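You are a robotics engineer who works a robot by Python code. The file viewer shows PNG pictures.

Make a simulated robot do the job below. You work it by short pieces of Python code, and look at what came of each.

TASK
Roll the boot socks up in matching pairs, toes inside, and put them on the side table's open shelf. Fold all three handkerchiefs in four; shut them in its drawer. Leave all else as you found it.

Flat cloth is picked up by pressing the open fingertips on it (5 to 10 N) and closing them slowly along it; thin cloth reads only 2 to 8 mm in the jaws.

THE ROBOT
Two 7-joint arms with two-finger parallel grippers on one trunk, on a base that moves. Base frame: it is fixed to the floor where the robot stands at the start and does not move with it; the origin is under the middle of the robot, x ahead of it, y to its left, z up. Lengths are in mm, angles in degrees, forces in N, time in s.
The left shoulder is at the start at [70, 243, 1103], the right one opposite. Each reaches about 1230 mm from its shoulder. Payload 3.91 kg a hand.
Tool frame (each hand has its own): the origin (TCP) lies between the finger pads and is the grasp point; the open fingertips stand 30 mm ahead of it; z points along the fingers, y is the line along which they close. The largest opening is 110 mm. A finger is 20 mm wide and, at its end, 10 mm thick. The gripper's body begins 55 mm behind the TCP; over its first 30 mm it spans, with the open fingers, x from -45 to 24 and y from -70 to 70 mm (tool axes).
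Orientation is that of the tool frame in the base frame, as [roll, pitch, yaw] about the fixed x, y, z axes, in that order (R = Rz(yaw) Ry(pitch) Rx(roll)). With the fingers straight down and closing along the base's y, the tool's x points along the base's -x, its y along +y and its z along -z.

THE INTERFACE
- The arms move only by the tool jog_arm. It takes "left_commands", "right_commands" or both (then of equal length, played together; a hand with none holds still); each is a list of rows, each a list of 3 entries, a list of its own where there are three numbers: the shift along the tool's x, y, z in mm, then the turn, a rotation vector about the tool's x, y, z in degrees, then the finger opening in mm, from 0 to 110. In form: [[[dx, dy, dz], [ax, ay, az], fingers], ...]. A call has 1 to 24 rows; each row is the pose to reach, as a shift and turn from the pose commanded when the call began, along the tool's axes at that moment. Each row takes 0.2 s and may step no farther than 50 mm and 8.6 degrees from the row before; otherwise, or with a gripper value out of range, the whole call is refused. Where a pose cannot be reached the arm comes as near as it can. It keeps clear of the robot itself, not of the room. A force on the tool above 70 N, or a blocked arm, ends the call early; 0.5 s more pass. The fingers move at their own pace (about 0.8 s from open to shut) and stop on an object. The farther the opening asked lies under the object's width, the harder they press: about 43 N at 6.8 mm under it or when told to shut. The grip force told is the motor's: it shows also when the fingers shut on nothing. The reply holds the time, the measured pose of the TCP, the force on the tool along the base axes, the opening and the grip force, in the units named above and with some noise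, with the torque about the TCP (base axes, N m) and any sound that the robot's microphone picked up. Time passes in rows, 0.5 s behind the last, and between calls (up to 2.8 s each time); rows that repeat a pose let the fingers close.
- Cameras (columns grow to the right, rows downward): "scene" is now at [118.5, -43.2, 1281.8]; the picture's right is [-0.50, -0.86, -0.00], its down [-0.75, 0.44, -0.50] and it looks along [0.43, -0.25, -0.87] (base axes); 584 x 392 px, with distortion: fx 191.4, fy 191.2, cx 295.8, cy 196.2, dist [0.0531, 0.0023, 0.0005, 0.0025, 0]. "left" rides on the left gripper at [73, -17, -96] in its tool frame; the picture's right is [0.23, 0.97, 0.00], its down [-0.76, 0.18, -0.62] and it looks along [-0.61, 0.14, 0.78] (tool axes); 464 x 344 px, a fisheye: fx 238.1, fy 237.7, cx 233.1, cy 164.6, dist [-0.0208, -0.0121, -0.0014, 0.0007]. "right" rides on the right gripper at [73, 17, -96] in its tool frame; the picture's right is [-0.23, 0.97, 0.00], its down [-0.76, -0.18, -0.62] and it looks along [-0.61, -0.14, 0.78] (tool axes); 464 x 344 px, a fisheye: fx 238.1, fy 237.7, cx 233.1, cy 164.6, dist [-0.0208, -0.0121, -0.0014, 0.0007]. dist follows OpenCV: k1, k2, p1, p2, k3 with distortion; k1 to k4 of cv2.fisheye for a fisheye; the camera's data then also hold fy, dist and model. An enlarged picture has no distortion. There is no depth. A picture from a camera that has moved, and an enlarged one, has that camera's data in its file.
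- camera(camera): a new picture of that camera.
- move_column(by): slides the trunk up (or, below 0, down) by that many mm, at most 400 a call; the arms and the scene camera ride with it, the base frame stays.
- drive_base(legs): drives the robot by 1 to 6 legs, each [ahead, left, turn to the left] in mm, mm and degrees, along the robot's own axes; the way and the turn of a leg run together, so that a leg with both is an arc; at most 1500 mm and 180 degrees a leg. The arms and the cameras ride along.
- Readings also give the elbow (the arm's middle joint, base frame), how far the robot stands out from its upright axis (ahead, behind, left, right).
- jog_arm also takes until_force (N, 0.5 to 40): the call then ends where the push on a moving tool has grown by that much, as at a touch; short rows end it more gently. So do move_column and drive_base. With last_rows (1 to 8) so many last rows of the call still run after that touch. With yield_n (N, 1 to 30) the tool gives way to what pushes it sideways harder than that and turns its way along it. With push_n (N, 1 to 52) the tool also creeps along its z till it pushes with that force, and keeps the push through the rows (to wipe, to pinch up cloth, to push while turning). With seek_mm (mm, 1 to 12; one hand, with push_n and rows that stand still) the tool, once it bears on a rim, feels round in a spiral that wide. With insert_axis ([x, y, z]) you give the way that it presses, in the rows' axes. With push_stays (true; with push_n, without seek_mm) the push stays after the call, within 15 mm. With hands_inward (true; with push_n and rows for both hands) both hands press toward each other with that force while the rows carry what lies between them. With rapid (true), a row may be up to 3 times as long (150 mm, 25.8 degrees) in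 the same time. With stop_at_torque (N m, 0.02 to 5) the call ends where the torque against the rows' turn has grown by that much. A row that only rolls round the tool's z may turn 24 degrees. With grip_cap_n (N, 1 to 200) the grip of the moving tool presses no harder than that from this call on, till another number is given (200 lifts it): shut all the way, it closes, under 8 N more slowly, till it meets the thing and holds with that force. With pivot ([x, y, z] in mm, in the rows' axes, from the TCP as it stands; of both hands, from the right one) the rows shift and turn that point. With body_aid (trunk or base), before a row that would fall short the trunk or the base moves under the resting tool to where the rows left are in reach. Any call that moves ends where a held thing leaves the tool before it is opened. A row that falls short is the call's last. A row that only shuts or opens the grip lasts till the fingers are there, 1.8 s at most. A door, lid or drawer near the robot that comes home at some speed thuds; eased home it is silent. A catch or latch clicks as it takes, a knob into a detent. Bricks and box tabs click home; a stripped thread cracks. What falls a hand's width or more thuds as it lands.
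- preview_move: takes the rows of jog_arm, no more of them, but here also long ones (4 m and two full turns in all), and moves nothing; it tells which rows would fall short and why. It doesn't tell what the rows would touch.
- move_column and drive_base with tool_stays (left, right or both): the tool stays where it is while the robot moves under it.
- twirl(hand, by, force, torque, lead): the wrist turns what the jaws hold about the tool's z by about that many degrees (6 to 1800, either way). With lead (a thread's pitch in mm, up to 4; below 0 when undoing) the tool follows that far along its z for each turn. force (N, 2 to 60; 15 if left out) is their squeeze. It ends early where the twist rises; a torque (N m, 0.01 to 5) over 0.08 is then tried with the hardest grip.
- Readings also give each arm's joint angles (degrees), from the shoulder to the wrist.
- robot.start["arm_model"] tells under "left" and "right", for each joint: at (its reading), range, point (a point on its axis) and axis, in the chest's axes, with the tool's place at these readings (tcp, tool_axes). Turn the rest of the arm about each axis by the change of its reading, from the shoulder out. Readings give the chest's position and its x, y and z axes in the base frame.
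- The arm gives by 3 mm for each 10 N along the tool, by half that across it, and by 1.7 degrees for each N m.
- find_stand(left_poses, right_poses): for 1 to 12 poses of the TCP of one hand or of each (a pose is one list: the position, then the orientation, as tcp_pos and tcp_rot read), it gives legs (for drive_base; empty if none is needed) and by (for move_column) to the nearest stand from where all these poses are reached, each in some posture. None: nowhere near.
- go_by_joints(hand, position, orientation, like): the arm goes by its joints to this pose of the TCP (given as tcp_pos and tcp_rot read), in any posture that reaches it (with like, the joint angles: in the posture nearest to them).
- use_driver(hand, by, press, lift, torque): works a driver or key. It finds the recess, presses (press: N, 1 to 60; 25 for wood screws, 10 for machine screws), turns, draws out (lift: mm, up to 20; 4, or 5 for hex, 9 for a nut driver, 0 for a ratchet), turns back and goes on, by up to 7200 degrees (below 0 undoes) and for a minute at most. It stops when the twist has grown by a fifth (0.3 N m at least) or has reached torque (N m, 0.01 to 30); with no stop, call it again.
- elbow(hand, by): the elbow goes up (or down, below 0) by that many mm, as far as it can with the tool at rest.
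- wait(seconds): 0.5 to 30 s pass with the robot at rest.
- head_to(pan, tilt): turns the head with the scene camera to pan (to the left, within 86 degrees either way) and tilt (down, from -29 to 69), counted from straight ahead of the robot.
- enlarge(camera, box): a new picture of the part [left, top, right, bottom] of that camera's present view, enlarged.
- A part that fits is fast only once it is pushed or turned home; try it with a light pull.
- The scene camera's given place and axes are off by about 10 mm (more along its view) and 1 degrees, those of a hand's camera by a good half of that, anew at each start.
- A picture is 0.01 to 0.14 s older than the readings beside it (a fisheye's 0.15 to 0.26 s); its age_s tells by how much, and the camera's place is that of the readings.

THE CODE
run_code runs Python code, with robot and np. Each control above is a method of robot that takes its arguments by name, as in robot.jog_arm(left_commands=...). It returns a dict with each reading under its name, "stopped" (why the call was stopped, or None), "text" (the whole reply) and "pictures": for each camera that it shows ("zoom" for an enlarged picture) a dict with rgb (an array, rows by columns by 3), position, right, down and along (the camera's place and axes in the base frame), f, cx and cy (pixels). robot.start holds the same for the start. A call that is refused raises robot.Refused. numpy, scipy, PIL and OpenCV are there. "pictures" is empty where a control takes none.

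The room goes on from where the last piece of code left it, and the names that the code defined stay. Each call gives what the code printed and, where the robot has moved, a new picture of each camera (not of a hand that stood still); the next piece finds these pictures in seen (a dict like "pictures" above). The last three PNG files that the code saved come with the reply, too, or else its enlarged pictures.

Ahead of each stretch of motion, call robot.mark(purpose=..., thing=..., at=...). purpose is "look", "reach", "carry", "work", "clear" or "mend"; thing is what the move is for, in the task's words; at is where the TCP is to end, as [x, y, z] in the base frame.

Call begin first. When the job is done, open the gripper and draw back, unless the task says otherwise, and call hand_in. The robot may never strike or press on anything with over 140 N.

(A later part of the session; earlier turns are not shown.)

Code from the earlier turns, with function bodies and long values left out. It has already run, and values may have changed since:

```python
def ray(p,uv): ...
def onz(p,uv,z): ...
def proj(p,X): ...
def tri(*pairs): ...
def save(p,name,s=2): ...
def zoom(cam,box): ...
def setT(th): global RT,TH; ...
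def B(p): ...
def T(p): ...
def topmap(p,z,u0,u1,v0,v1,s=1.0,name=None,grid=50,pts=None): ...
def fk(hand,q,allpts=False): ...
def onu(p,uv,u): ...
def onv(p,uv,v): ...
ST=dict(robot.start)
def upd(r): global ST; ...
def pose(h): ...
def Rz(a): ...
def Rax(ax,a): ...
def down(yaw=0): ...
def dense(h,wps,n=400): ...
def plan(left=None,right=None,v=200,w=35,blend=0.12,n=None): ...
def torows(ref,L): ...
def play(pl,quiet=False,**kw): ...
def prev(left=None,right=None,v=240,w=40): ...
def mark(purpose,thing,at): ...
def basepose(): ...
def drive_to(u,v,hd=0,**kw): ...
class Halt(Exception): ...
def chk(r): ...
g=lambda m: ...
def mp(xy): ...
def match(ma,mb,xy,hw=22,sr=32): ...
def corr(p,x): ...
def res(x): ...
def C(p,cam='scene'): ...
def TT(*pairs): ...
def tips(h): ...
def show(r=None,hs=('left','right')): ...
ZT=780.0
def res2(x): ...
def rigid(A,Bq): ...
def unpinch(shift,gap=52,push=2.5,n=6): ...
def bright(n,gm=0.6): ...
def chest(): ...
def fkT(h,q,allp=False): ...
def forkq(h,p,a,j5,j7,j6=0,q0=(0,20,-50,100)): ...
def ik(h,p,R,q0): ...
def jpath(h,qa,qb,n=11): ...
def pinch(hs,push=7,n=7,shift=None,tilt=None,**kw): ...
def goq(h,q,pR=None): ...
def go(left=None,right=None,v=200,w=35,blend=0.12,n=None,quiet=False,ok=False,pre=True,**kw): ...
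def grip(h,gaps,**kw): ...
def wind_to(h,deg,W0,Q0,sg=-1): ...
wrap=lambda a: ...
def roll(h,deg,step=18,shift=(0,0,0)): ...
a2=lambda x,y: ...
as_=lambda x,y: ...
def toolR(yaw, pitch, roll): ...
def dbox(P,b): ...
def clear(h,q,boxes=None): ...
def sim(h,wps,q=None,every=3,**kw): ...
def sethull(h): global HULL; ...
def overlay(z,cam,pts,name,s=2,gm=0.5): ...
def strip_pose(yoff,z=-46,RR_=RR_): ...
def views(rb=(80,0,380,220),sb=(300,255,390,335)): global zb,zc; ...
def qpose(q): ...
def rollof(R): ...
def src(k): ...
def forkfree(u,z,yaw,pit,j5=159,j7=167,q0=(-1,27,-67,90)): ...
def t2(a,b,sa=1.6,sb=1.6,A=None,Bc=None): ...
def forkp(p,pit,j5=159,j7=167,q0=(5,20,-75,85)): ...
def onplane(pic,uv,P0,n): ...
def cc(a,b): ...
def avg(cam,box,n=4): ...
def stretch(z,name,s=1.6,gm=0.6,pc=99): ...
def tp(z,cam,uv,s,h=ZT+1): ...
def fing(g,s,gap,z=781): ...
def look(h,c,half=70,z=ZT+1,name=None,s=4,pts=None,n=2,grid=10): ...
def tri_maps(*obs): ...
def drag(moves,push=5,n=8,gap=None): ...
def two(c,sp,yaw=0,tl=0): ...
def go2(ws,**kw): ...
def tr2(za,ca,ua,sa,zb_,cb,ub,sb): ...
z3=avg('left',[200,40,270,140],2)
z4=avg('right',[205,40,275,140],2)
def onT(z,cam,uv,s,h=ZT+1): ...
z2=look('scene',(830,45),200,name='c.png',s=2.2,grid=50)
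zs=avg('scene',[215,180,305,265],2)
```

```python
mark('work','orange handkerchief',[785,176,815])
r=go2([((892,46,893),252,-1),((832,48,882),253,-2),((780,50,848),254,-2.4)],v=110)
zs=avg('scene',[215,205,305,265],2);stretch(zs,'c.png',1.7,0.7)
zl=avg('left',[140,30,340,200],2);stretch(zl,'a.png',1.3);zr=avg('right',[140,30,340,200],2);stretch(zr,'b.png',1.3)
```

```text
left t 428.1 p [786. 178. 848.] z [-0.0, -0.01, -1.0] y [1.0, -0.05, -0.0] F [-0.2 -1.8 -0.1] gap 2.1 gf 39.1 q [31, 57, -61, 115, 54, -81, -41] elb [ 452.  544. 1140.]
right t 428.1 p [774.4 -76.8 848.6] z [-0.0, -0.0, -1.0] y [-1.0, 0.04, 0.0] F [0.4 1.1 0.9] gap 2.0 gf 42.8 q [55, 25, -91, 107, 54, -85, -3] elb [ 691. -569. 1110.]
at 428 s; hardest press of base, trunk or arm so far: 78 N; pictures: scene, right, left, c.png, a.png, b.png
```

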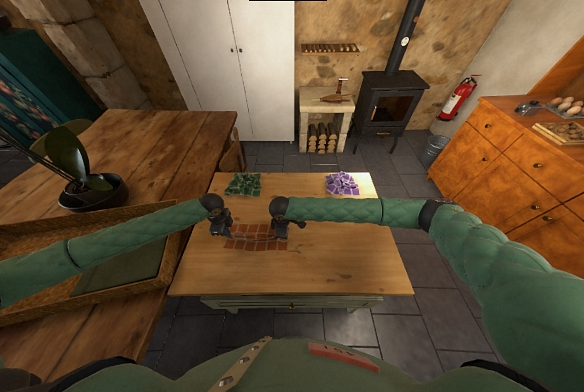

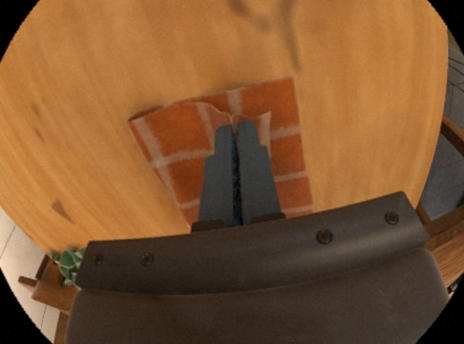

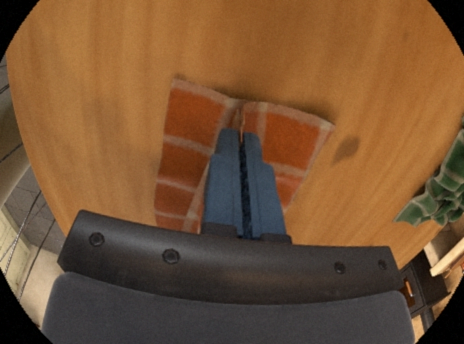

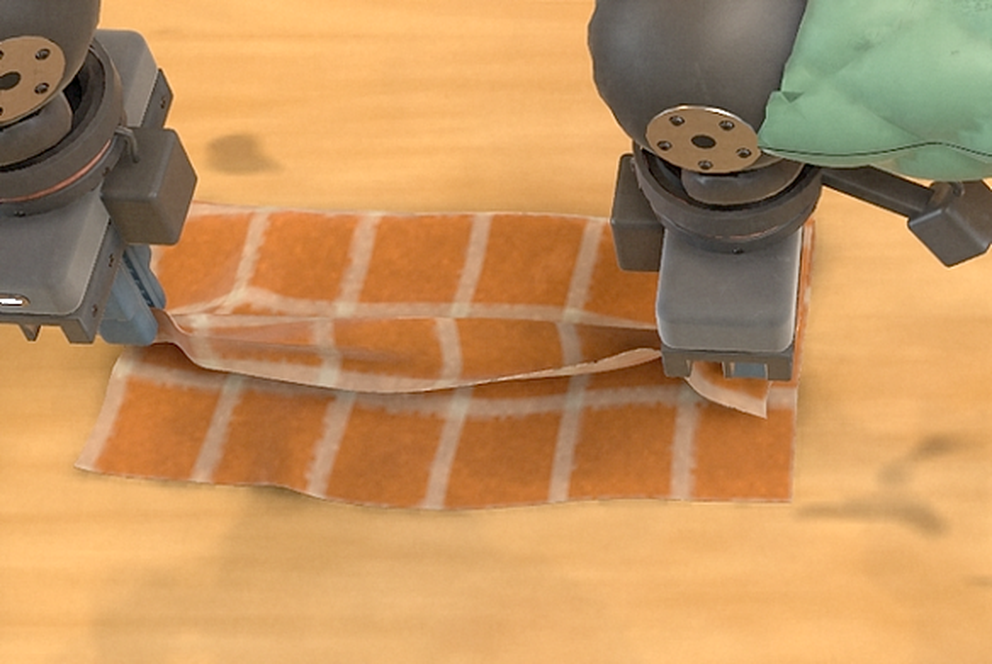

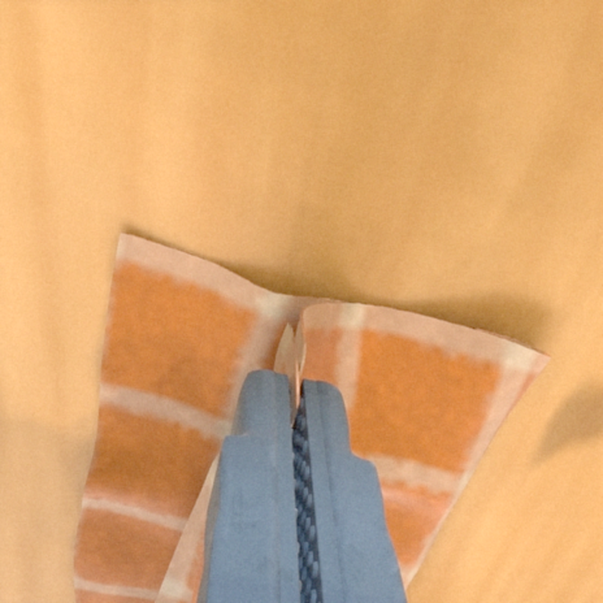

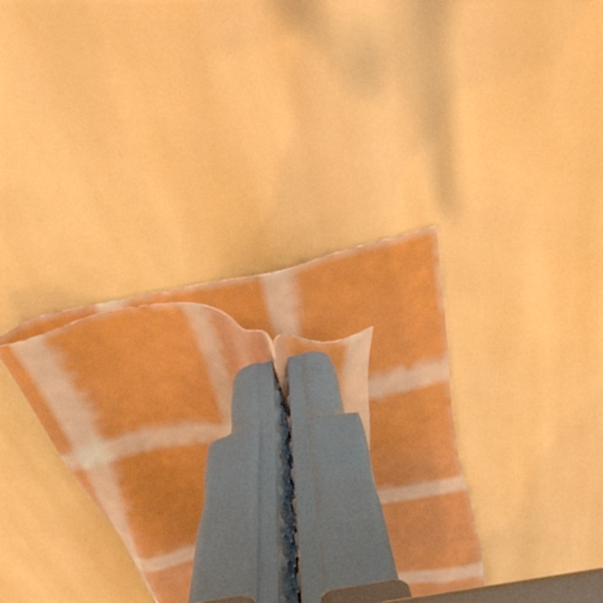

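```python
print('L hem',onT(zl,'left',(120,234),1.3),'s1',onT(zl,'left',(268,303),1.3),'fold',onT(zl,'left',(549,356),1.3,785),'s3',onT(zl,'left',(520,350),1.3,786),'s4',onT(zl,'left',(352,304),1.3,790))
print('R hem',onT(zr,'right',(435,226),1.3),'s1',onT(zr,'right',(277,273),1.3),'fold',onT(zr,'right',(0,342),1.3,785),'s3',onT(zr,'right',(25,342),1.3,786),'s4',onT(zr,'right',(195,305),1.3,790))
print('R s4',tr2(zs,'scene',(810,305),1.7,zr,'right',(195,305),1.3))
print('R corner',tr2(zs,'scene',(767,416),1.7,zr,'right',(373,326),1.3))
zl2=look('left',(800,170),90,name='a.png',s=3.5);zr2=look('right',(790,-70),90,name='b.png',s=3.5)
```

```text
L hem [739.1 196.7 781. ] s1 [781.4 184.7 781. ] fold [866.6 185.2 785. ] s3 [856.7 185.9 786. ] s4 [803.4 192.4 790. ]
R hem [726.6 -91.3 781. ] s1 [771.3 -90.5 781. ] fold [856.5 -94.3 785. ] s3 [848.8 -92.7 786. ] s4 [794.9 -91.3 790. ]
R s4 (array([ 787.5, -103.5,  828.9]), array([3.3, 3.3]))
R corner (array([748.9, -84.5, 814.3]), array([0.9, 0.9]))
at 428 s; hardest press of base, trunk or arm so far: 78 N; pictures: a.png, b.png
```

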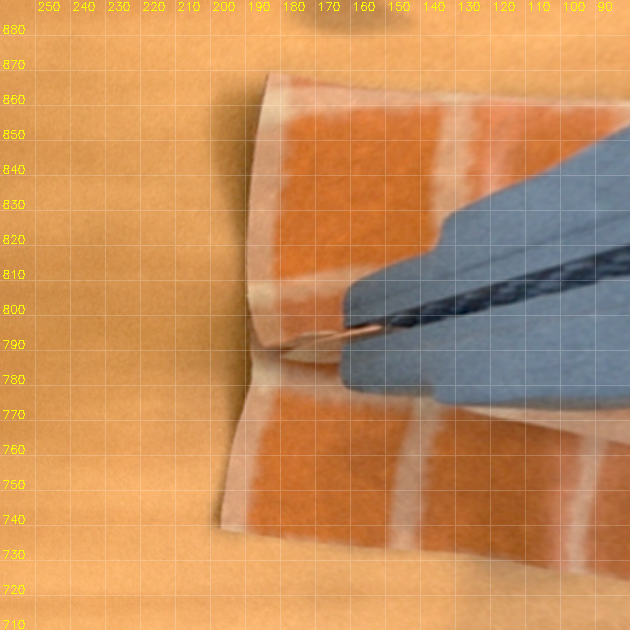

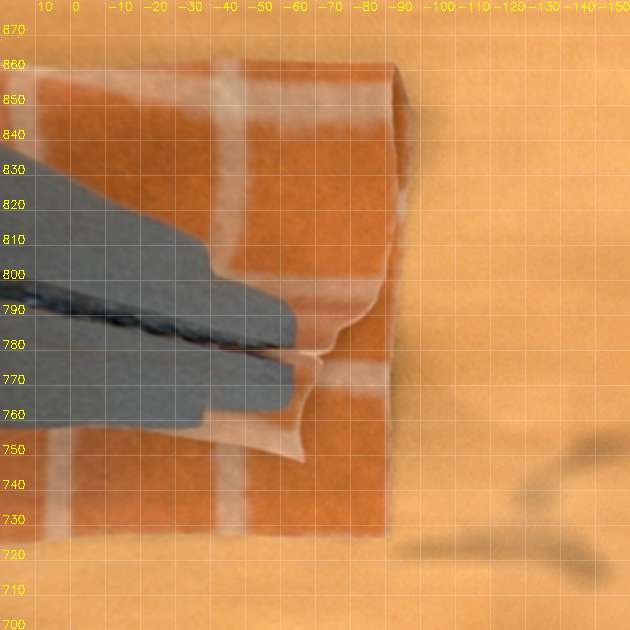

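```python
r=go2([((835,50,890),254,-2),((885,49,898),253,-2),((905,49,885),253,-2),((862,50,882),253,-2),((822,51,852),254,-2.4),((793,52,826),254,-2.4),((782,52,816),254,-2.4)],v=100)
zs=avg('scene',[215,205,305,265],2);stretch(zs,'c.png',1.7,0.7)
zl2=look('left',(800,170),90,name='a.png',s=3.5);zr2=look('right',(790,-70),90,name='b.png',s=3.5)
```

```text
left t 432.0 p [786.6 178.4 817.4] z [0.0, -0.0, -1.0] y [1.0, -0.03, 0.0] F [-1.6 -1.3  4.9] gap 2.2 gf 40.3 q [30, 56, -61, 112, 52, -79, -41] elb [ 449.  536. 1127.]
right t 432.0 p [776.5 -74.6 815.2] z [-0.0, 0.01, -1.0] y [-1.0, 0.05, 0.0] F [0.3 0.4 1. ] gap 2.0 gf 43.1 q [53, 24, -92, 104, 53, -82, -4] elb [ 683. -563. 1097.]
at 432 s; hardest press of base, trunk or arm so far: 78 N; pictures: scene, right, left, c.png, a.png, b.png
```

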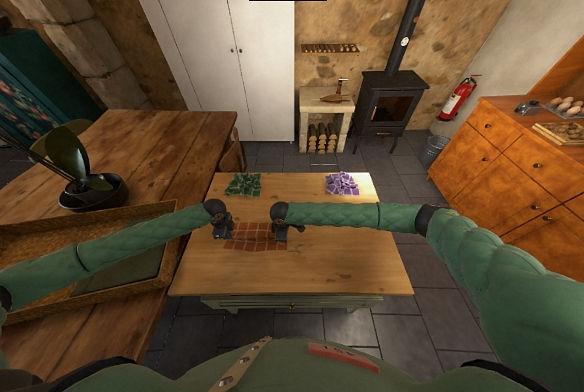

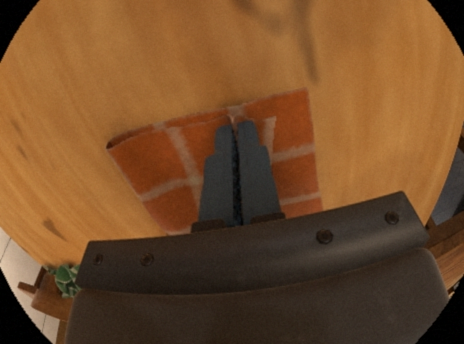

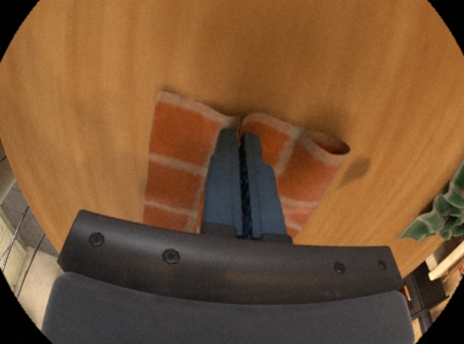

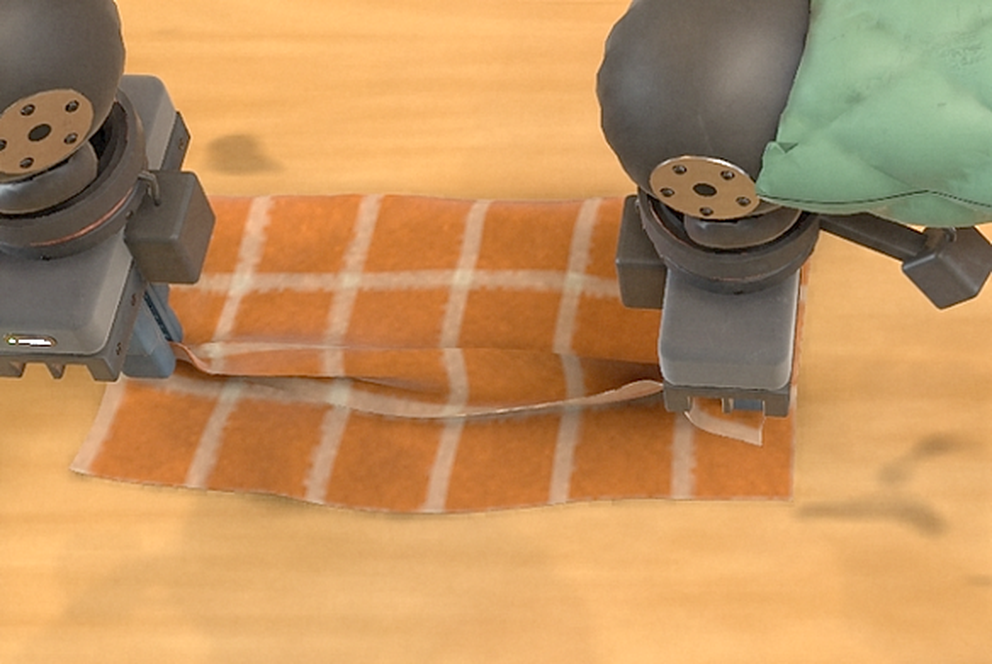

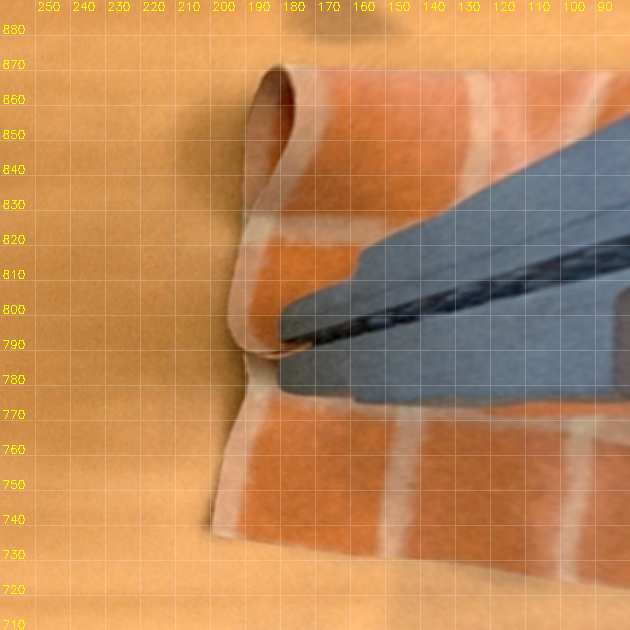

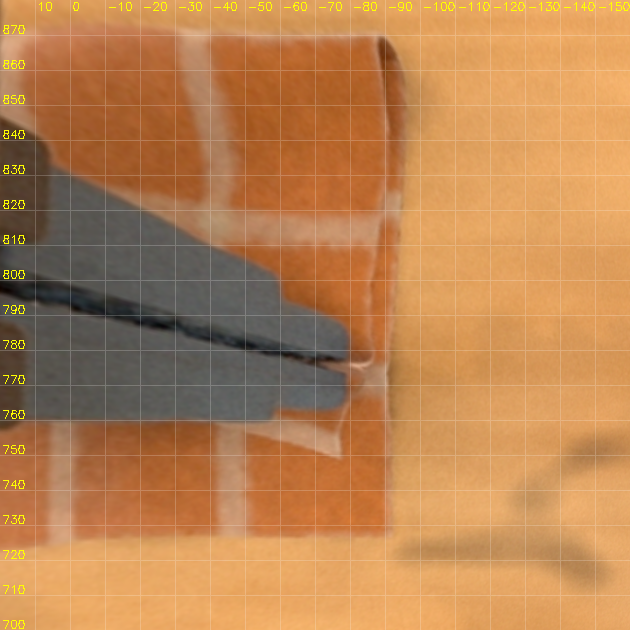

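```python
mark('clear','orange handkerchief',[770,178,860])
r=unpinch({'left':-18,'right':18},gap=36,push=2)
pl_,Rl=pose('left');pr_,Rr=pose('right')
r=go([(pl_+[0,0,15],Rl,40),(pl_+[5,15,60],Rl,50)],[(pr_+[0,0,15],Rr,40),(pr_+[5,-25,60],Rr,50)],v=120)
zs=avg('scene',[215,205,305,265],2);stretch(zs,'c.png',1.7,0.7)
zl2=look('left',(800,170),90,name='a.png',s=3.5);zr2=look('right',(790,-70),90,name='b.png',s=3.5)
```

```text
left t 433.7 p [769.2 179.6 813.8] z [0.0, 0.0, -1.0] y [1.0, -0.04, 0.0] F [0.1 0.1 0. ] gap 36.0 gf 0.0 q [28, 57, -62, 114, 51, -79, -40] elb [ 441.  542. 1130.]
right t 433.7 p [759.  -74.5 815.3] z [-0.01, 0.0, -1.0] y [-1.0, 0.05, 0.01] F [ 0.5 -0.7  0.9] gap 35.8 gf 0.0 q [52, 24, -92, 106, 52, -83, -2] elb [ 679. -566. 1092.]
left t 435.3 p [774.  194.5 874.1] z [0.0, -0.0, -1.0] y [1.0, -0.04, 0.0] F [-0.1  0.2 -0.3] gap 48.7 gf 0.0 q [31, 60, -59, 118, 55, -82, -40] elb [ 438.  560. 1160.]
right t 435.3 p [764.  -99.3 874.6] z [-0.0, 0.0, -1.0] y [-1.0, 0.05, 0.0] F [ 0.3 -0.5  0.8] gap 48.9 gf 0.1 q [55, 28, -90, 112, 55, -86, -2] elb [ 684. -595. 1119.]
at 435 s; hardest press of base, trunk or arm so far: 78 N; pictures: scene, right, left, c.png, a.png, b.png
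```

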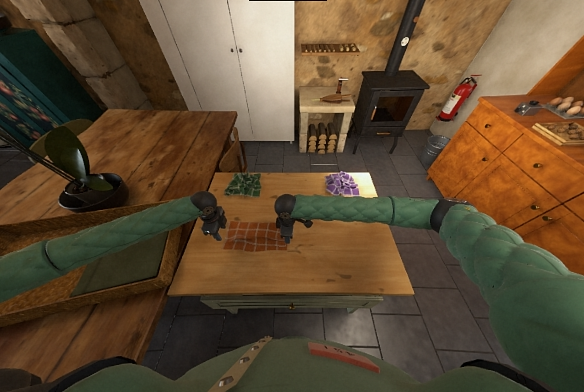

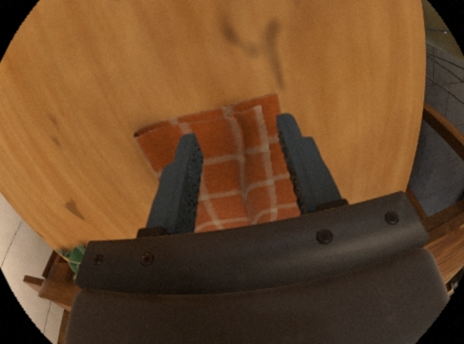

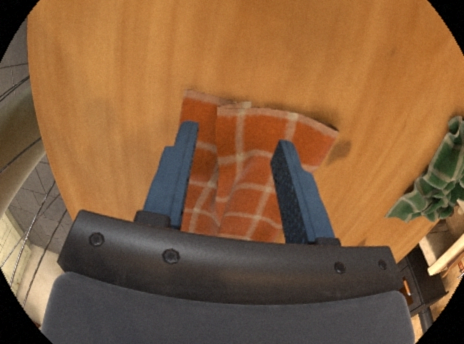

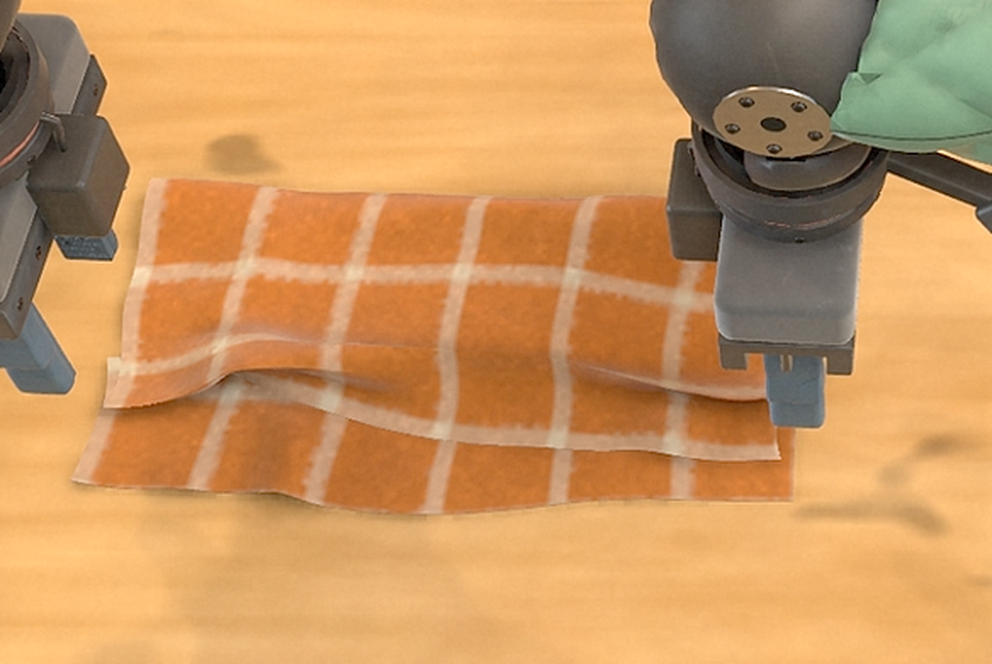

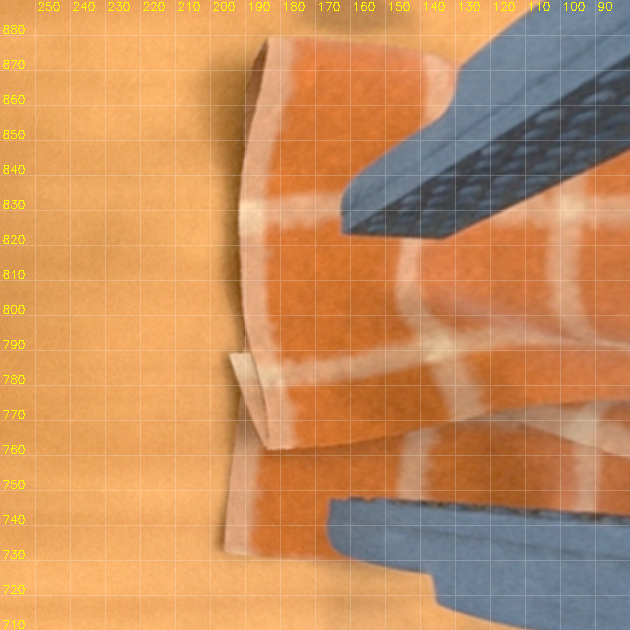

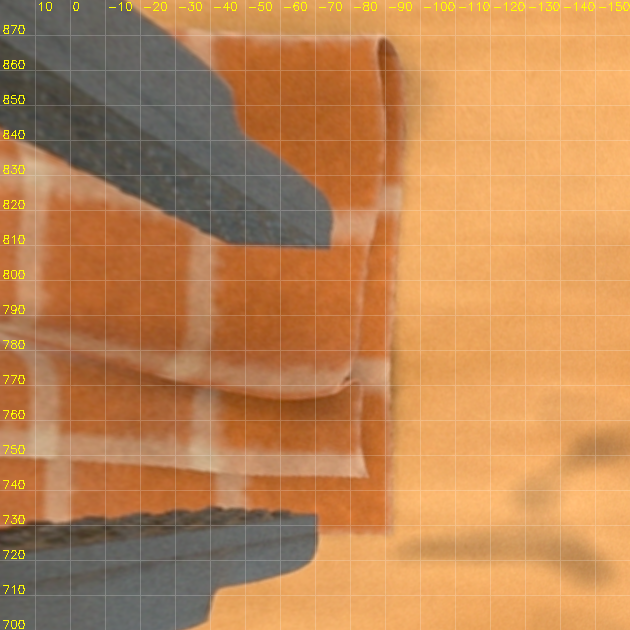

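```python
def two(c,sp,yaw=0,tl=0,sw=0):
    # c: TCP centre, sp: spacing, yaw of the pair, tl: lean of the wrists toward the pair's forward direction, sw: wrists leaning apart
    c=np.array(c,float);Y=Rz(yaw);d=Y@[0,sp/2,0];Tl=Rax([0,1,0],tl)
    return (c+d,Y@Tl@Rax([1,0,0],-sw)@down(-90)),(c-d,Y@Tl@Rax([1,0,0],sw)@down(90))
def ways(ws,g=None):
    L=[];R=[]
    for w in ws:
        a,b=two(*w);L.append(a+((g,) if g is not None else ()));R.append(b+((g,) if g is not None else ()))
    return L,R
def segd(a,b):
    A=a[0]+np.linspace(0,1,30)[:,None]*(a[1]-a[0]);Bq=b[0]+np.linspace(0,1,30)[:,None]*(b[1]-b[0]);return np.linalg.norm(A[:,None]-Bq[None],axis=2).min()
def sim2(L,R,every=3,**kw):
    pl=plan(L,R,**kw);q={h:np.array(ST[h+'_joint angles'],float) for h in pl};N=len(pl['left'])
    for i in range(N):
        o=[];sg={}
        for h in('left','right'):
            p,Rm,_=pl[h][i];q[h]=ik(h,p,Rm,q[h])
            if i%every==0 or i==N-1:
                sethull(h);c,pts=clear(h,q[h]);sg[h]=[(pts[3],pts[5]),(pts[5],p-60*Rm[:,2])]
                o.append('%s %s %s e%d'%(p.round().astype(int).tolist(),q[h].round().astype(int).tolist(),c[0],np.linalg.norm(fkT(h,q[h])[0]-p)))
        if o: print(i,' | '.join(o),'arms',round(min(segd(a,b) for a in sg['left'] for b in sg['right'])-104))
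ws=[((850,49,814),262,-2),((835,49,870),264,-2),((790,70,955),266,-25),((760,190,960),266,-90),((760,160,925),266,-90,10),((760,100,865),266,-90,30),((760,40,818),266,-90,40)]
sim2(*ways(ws),every=4)
```

```text
0 [782, 193, 868] [31, 59, -60, 116, 55, -82, -41] (111, 'hand', 'basket') e0 | [772, -98, 869] [55, 27, -90, 110, 55, -85, -3] (144, 'hand', 'top') e0 arms 187
4 [844, 182, 864] [35, 54, -60, 109, 56, -84, -46] (112, 'hand', 'basket') e0 | [825, -80, 864] [56, 24, -88, 103, 57, -84, -6] (139, 'hand', 'top') e0 arms 158
8 [850, 190, 952] [42, 57, -60, 114, 63, -88, -69] (173, 'hand', 'basket') e0 | [729, -33, 952] [54, 21, -83, 116, 56, -97, 30] (227, 'hand', 'top') e0 arms 150
12 [869, 190, 957] [45, 57, -63, 112, 64, -88, -97] (167, 'hand', 'basket') e0 | [681, 68, 957] [48, 9, -81, 112, 50, -105, 61] (203, 'upper', 'top') e0 arms 116
16 [889, 189, 958] [49, 56, -66, 109, 65, -87, -125] (169, 'hand', 'basket') e0 | [636, 167, 958] [41, -2, -79, 105, 43, -110, 88] (161, 'upper', 'top') e0 arms 91
20 [893, 122, 887] [52, 43, -78, 104, 48, -102, -121] (131, 'hand', 'top') e0 | [627, 122, 887] [31, 10, -76, 112, 36, -84, 86] (107, 'upper', 'top') e0 arms 116
24 [893, 40, 818] [52, 29, -87, 92, 39, -113, -116] (35, 'hand', 'top') e0 | [627, 40, 818] [23, 24, -74, 114, 39, -57, 74] (35, 'hand', 'top') e0 arms 130
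at 435 s; hardest press of base, trunk or arm so far: 78 N; pictures: none, as the robot has not moved
```

```python
gl=np.array([879-30+23,179.]);gr=np.array([869-30+23,-81.])
mark('mend','orange handkerchief',np.r_[gl,813])
r=go([(np.r_[gl-[10,0],858],down(-92),46),(np.r_[gl,824],down(-92),46)],[(np.r_[gr-[10,0],858],down(88),46),(np.r_[gr,824],down(88),46)],v=140,quiet=True)
r=go([(np.r_[gl,806],)],[(np.r_[gr,806],)],v=20,until_force=2,ok=True)
r=pinch(('left','right'),push=4,n=7,shift={'left':-22,'right':22})
zl=avg('left',[160,60,320,200],2);stretch(zl,'a.png',1.3);zr=avg('right',[160,60,320,200],2);stretch(zr,'b.png',1.3)
zs=avg('scene',[215,195,305,260],2);stretch(zs,'c.png',1.5,0.7)
```

```text
STOPPED: stopped in row 6 (right hand): the force on the tool changed by as much as was asked; the commanded pose now lies on the row's line, as far along as the tool got
left t 438.9 p [872.1 178.4 812.1] z [-0.0, 0.0, -1.0] y [1.0, -0.03, -0.0] F [-0.6  0.2  1.1] gap 45.8 gf 0.2 q [34, 50, -60, 102, 54, -81, -47] elb [ 497.  502. 1109.]
right t 438.9 p [862.6 -81.1 812.3] z [-0.01, -0.0, -1.0] y [-1.0, 0.04, 0.01] F [-0.1 -0.7  1.4] gap 45.9 gf 0.5 q [55, 22, -89, 95, 56, -80, -13] elb [ 700. -548. 1111.]
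left t 440.9 p [851.  179.  811.9] z [0.0, -0.0, -1.0] y [1.0, -0.03, 0.0] F [1.1 0.2 3.8] gap 2.0 gf 43.0 q [33, 52, -60, 104, 53, -80, -45] elb [ 483.  510. 1112.]
right t 440.9 p [840.6 -80.4 812.3] z [-0.0, 0.0, -1.0] y [-1.0, 0.03, 0.0] F [ 1.4 -0.8  4.2] gap 2.0 gf 43.1 q [54, 23, -90, 97, 55, -81, -11] elb [ 694. -553. 1106.]
at 441 s; hardest press of base, trunk or arm so far: 78 N; pictures: scene, right, left, a.png, b.png, c.png
```

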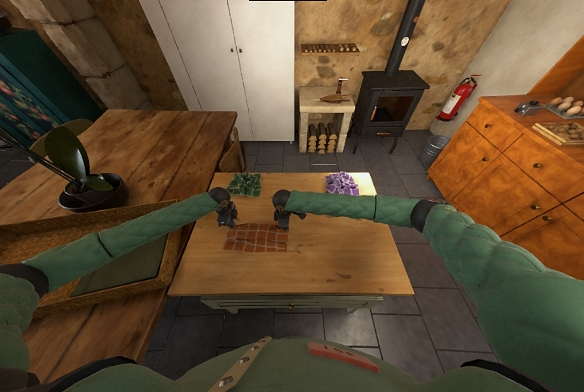

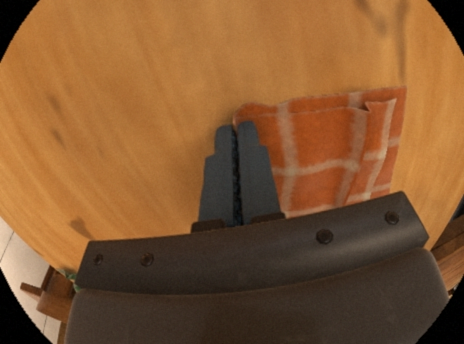

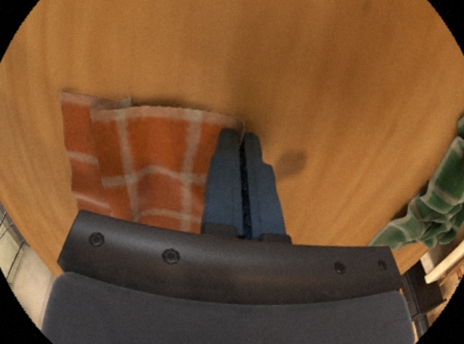

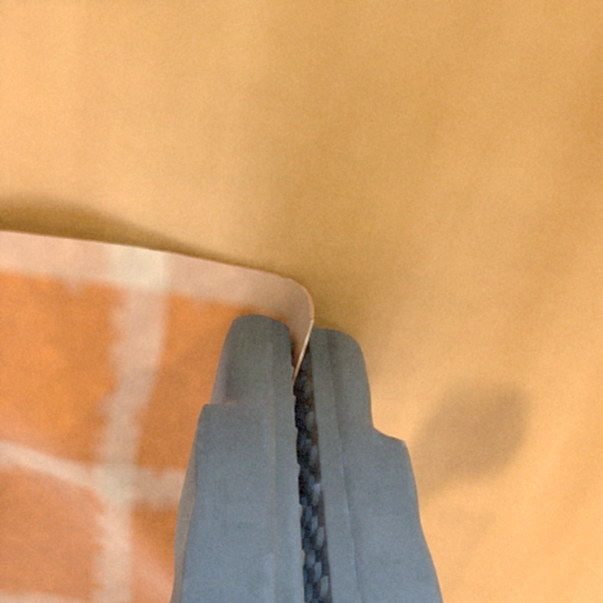

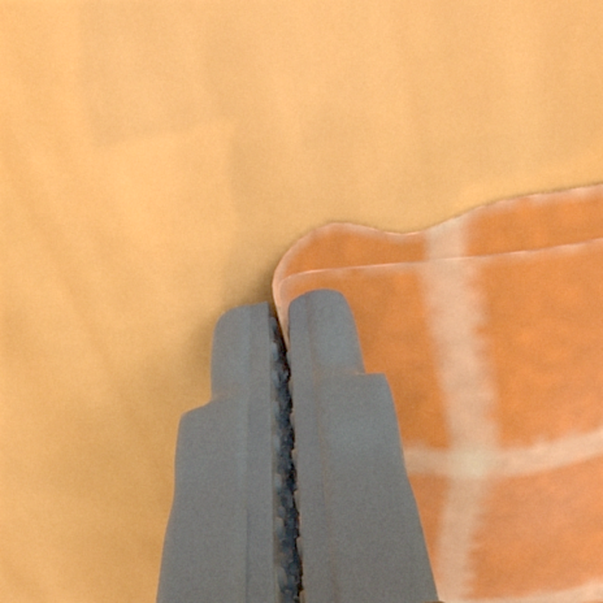

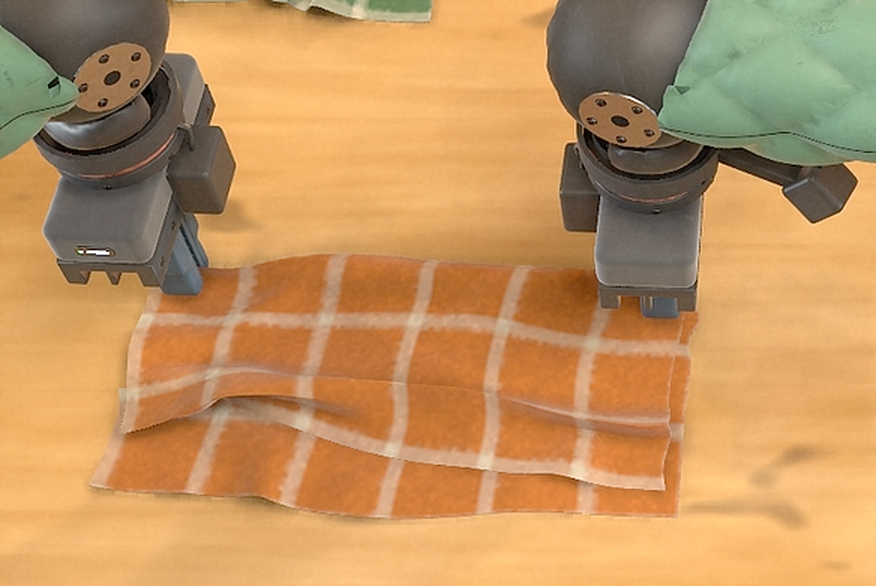

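```python
mark('mend','orange handkerchief',[890,150,962])
r=go2([((838,50,860),260,-2),((800,65,950),262,-15),((775,110,965),262,-55),((762,150,965),262,-90)],v=150,w=38)
zs=avg('scene',[190,175,300,275],2);stretch(zs,'c.png',1.7,0.7)
zl=avg('left',[170,20,310,160],2);stretch(zl,'a.png',1.3);zr=avg('right',[170,20,310,160],2);stretch(zr,'b.png',1.3)
```

```text
left t 444.9 p [891.9 150.1 963.3] z [-0.0, -0.0, -1.0] y [0.0, -1.0, 0.0] F [-0.1  0.3 -0.1] gap 2.0 gf 43.0 q [50, 53, -66, 110, 65, -89, -128] elb [ 550.  518. 1188.]
right t 444.9 p [630.7 149.8 963.3] z [0.0, 0.0, -1.0] y [0.0, 1.0, 0.0] F [ 0.3 -0.8  0.6] gap 2.0 gf 42.8 q [53, 0, -88, 108, 54, -102, 104] elb [ 706. -341. 1077.]
at 446 s; hardest press of base, trunk or arm so far: 78 N; pictures: scene, right, left, c.png, a.png, b.png
```

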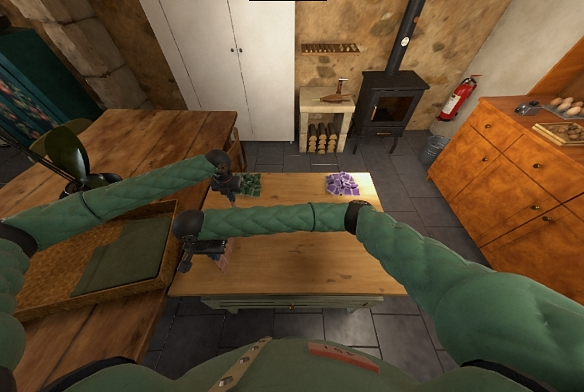

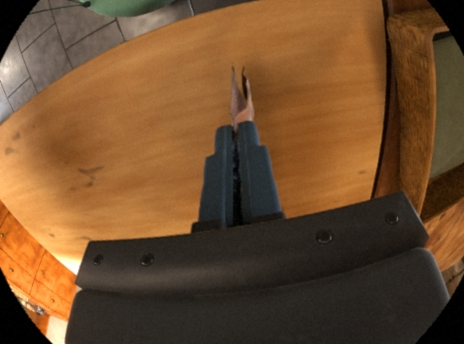

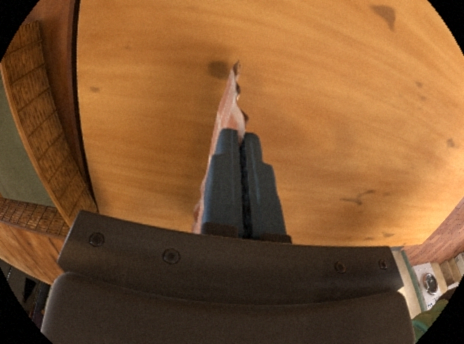

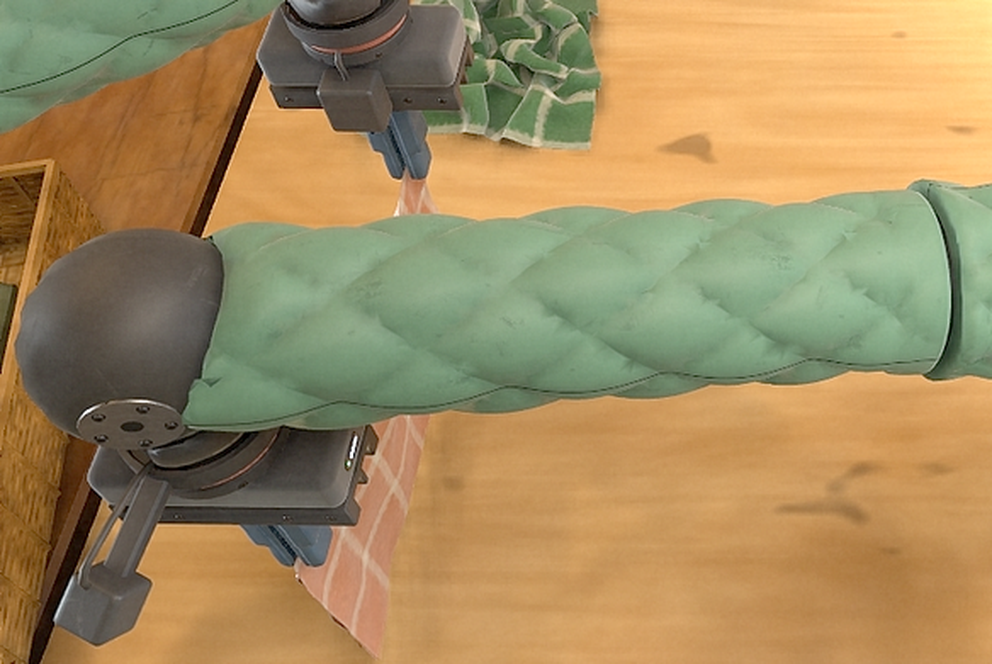

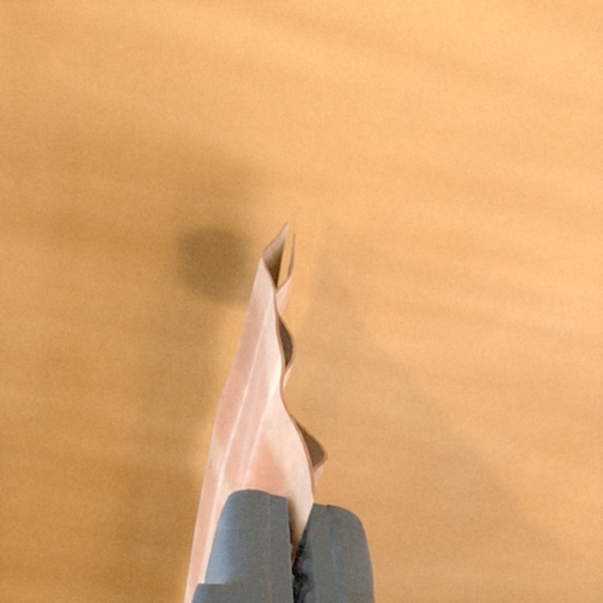

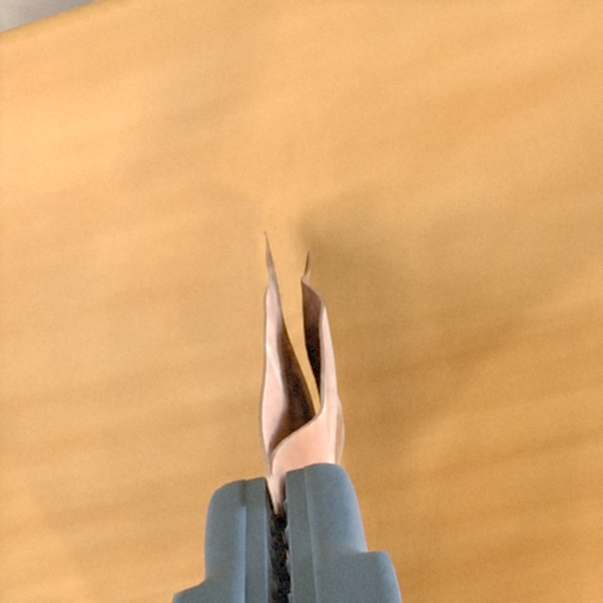

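```python
mark('mend','orange handkerchief',[893,-35,817])
ws=[((762,140,945),262,-90,4),((762,100,912),262,-90,14),((762,30,860),262,-90,26),((762,-25,824),262,-90,30),((762,-38,817),262,-90,30)]
r=go2(ws,v=120)
zl=look('left',(860,40),110,name='a.png',s=3,grid=20);zr=look('right',(660,40),110,name='b.png',s=3,grid=20)
```

```text
left t 449.7 p [893.5 -37.  816. ] z [-0.0, 0.51, -0.86] y [-0.0, -0.86, -0.51] F [-0.2  0.5  0.1] gap 2.0 gf 42.9 q [51, 25, -84, 92, 42, -108, -114] elb [ 668.  306. 1091.]
right t 449.7 p [631.8 -37.  817.5] z [-0.0, 0.5, -0.86] y [0.0, 0.86, 0.5] F [-0.  -0.8  0.8] gap 2.0 gf 43.7 q [38, 31, -89, 118, 41, -58, 87] elb [ 578. -629. 1029.]
at 450 s; hardest press of base, trunk or arm so far: 78 N; pictures: scene, right, left, a.png, b.png
```

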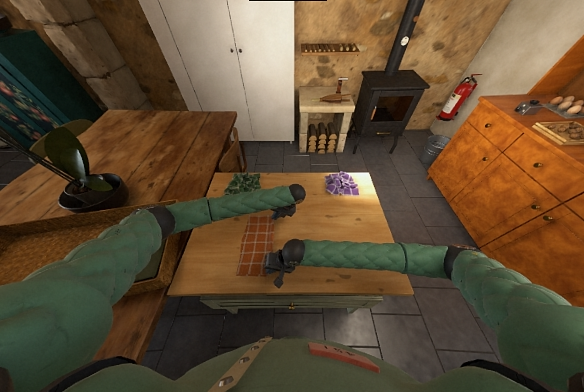

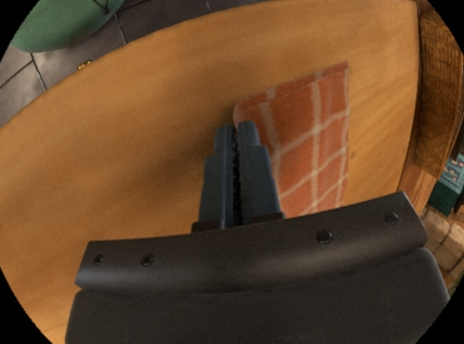

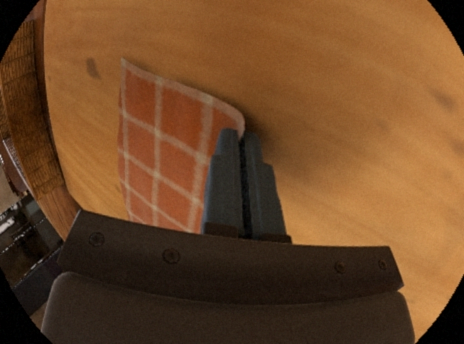

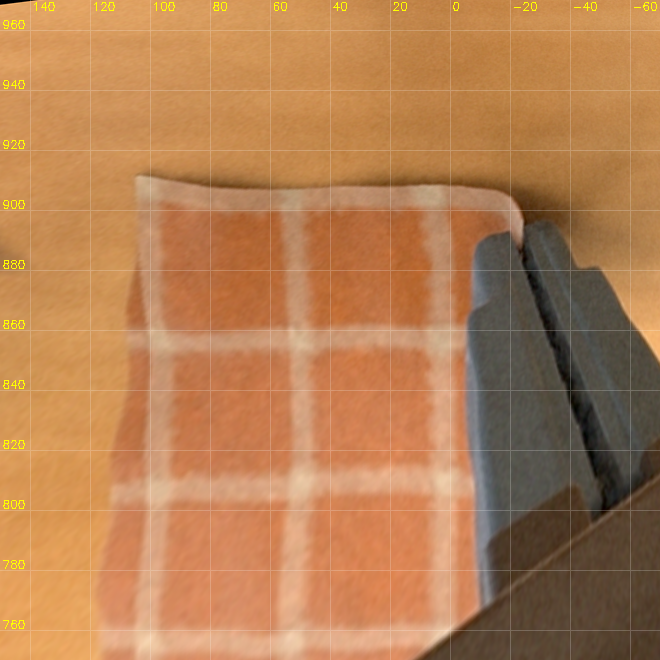

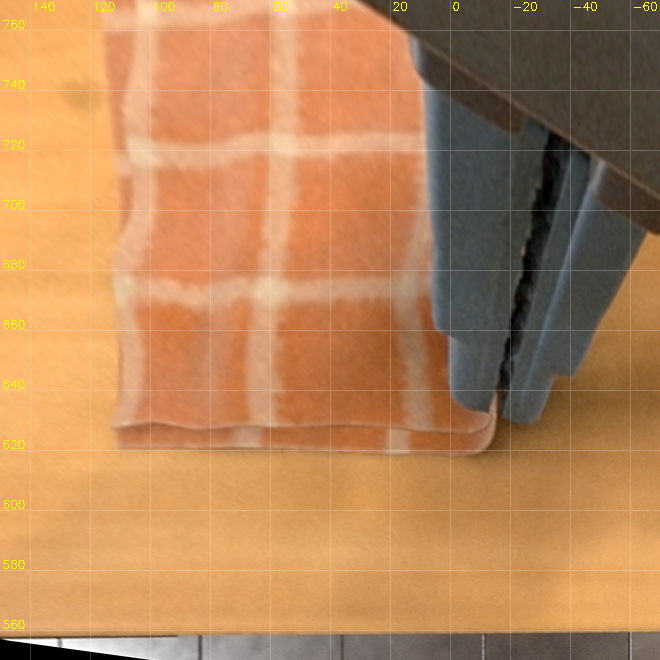

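```python
def release(gap=26,back=45):
    Ls={}
    for h in('left','right'):
        p,R=pose(h);yu=R[:,1]*np.sign(R[2,1]) if abs(R[2,1])>0.1 else np.zeros(3)
        Ls[h]=[(p+yu*g_*0.22,R,g_) for g_ in(gap*0.5,gap,gap)]+[(p+yu*gap*0.22-R[:,2]*d,R,gap) for d in(6,18,32,back)]
    r=play(Ls);chk(r);return r
mark('clear','orange handkerchief',[893,-60,860])
r=release()
mark('reach','green handkerchief',[1058,245,812])
L=[(np.array([930,-20,900.]),Rax([1,0,0],10)@down(-160),15),(np.array([1000,150,900.]),down(-115),0),(np.array([1040,240,880.]),down(-90),0)]
Rr=[(np.array([680,-90,900.]),Rax([1,0,0],10)@down(15),15),(np.array([880,-70,905.]),down(60),0),(np.array([1030,60,880.]),down(90),0)]
sim2(L,Rr,every=4)
r=go(L,Rr,v=200)
zo=look('scene',(765,40),190,name='c.png',s=2,grid=50)
zl=avg('left',[150,40,370,220],2);stretch(zl,'a.png',1.6);zr=avg('right',[110,40,330,220],2);stretch(zr,'b.png',1.6)
```

```text
left t 451.6 p [894.  -55.5 857.9] z [-0.0, 0.51, -0.86] y [-0.0, -0.86, -0.51] F [-0.3  0.5  0.4] gap 25.9 gf 0.0 q [59, 25, -92, 94, 51, -107, -108] elb [ 709.  302. 1147.]
right t 451.6 p [630.6 -55.3 859. ] z [0.0, 0.5, -0.86] y [0.0, 0.86, 0.5] F [ 0.1 -0.6  0.5] gap 25.9 gf 0.0 q [41, 34, -88, 123, 42, -60, 88] elb [ 585. -649. 1050.]
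0 [896, -53, 860] [59, 25, -91, 94, 52, -107, -108] (94, 'hand', 'top') e0 | [634, -57, 861] [42, 34, -88, 123, 43, -61, 87] (95, 'hand', 'top') e0 arms 141
4 [929, -17, 895] [56, 33, -80, 97, 56, -96, -97] (154, 'hand', 'top') e0 | [683, -85, 896] [53, 31, -92, 122, 52, -77, 77] (154, 'hand', 'top') e0 arms 143
8 [970, 77, 900] [53, 40, -71, 95, 59, -90, -83] (169, 'hand', 'top') e0 | [794, -79, 903] [63, 26, -94, 109, 62, -79, 45] (172, 'hand', 'top') e0 arms 131
12 [1009, 170, 896] [50, 44, -65, 89, 62, -85, -70] (157, 'hand', 'basket') e0 | [913, -41, 899] [68, 18, -96, 92, 69, -78, 11] (174, 'hand', 'top') e0 arms 128
16 [1038, 236, 881] [49, 44, -62, 82, 62, -83, -60] (112, 'hand', 'basket') e0 | [1023, 54, 881] [70, 3, -96, 65, 74, -75, -23] (156, 'hand', 'top') e0 arms 79
17 [1040, 240, 880] [49, 44, -62, 81, 62, -83, -59] (110, 'hand', 'basket') e0 | [1030, 60, 880] [70, 2, -96, 63, 74, -75, -26] (155, 'hand', 'top') e0 arms 76
left t 456.3 p [1039.4  241.5  880.3] z [0.0, -0.01, -1.0] y [1.0, 0.01, 0.0] F [-0.2  0.1  0. ] gap 0.0 gf 33.3 q [50, 46, -64, 83, 64, -82, -58] elb [ 591.  471. 1160.]
right t 456.3 p [1031.2   60.5  879.8] z [0.0, -0.01, -1.0] y [-1.0, 0.0, -0.0] F [ 0.4 -0.6  0.7] gap 0.0 gf 33.2 q [70, 2, -97, 64, 74, -75, -24] elb [ 785. -363. 1218.]
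at 456 s; hardest press of base, trunk or arm so far: 78 N; pictures: scene, right, left, c.png, a.png, b.png
```

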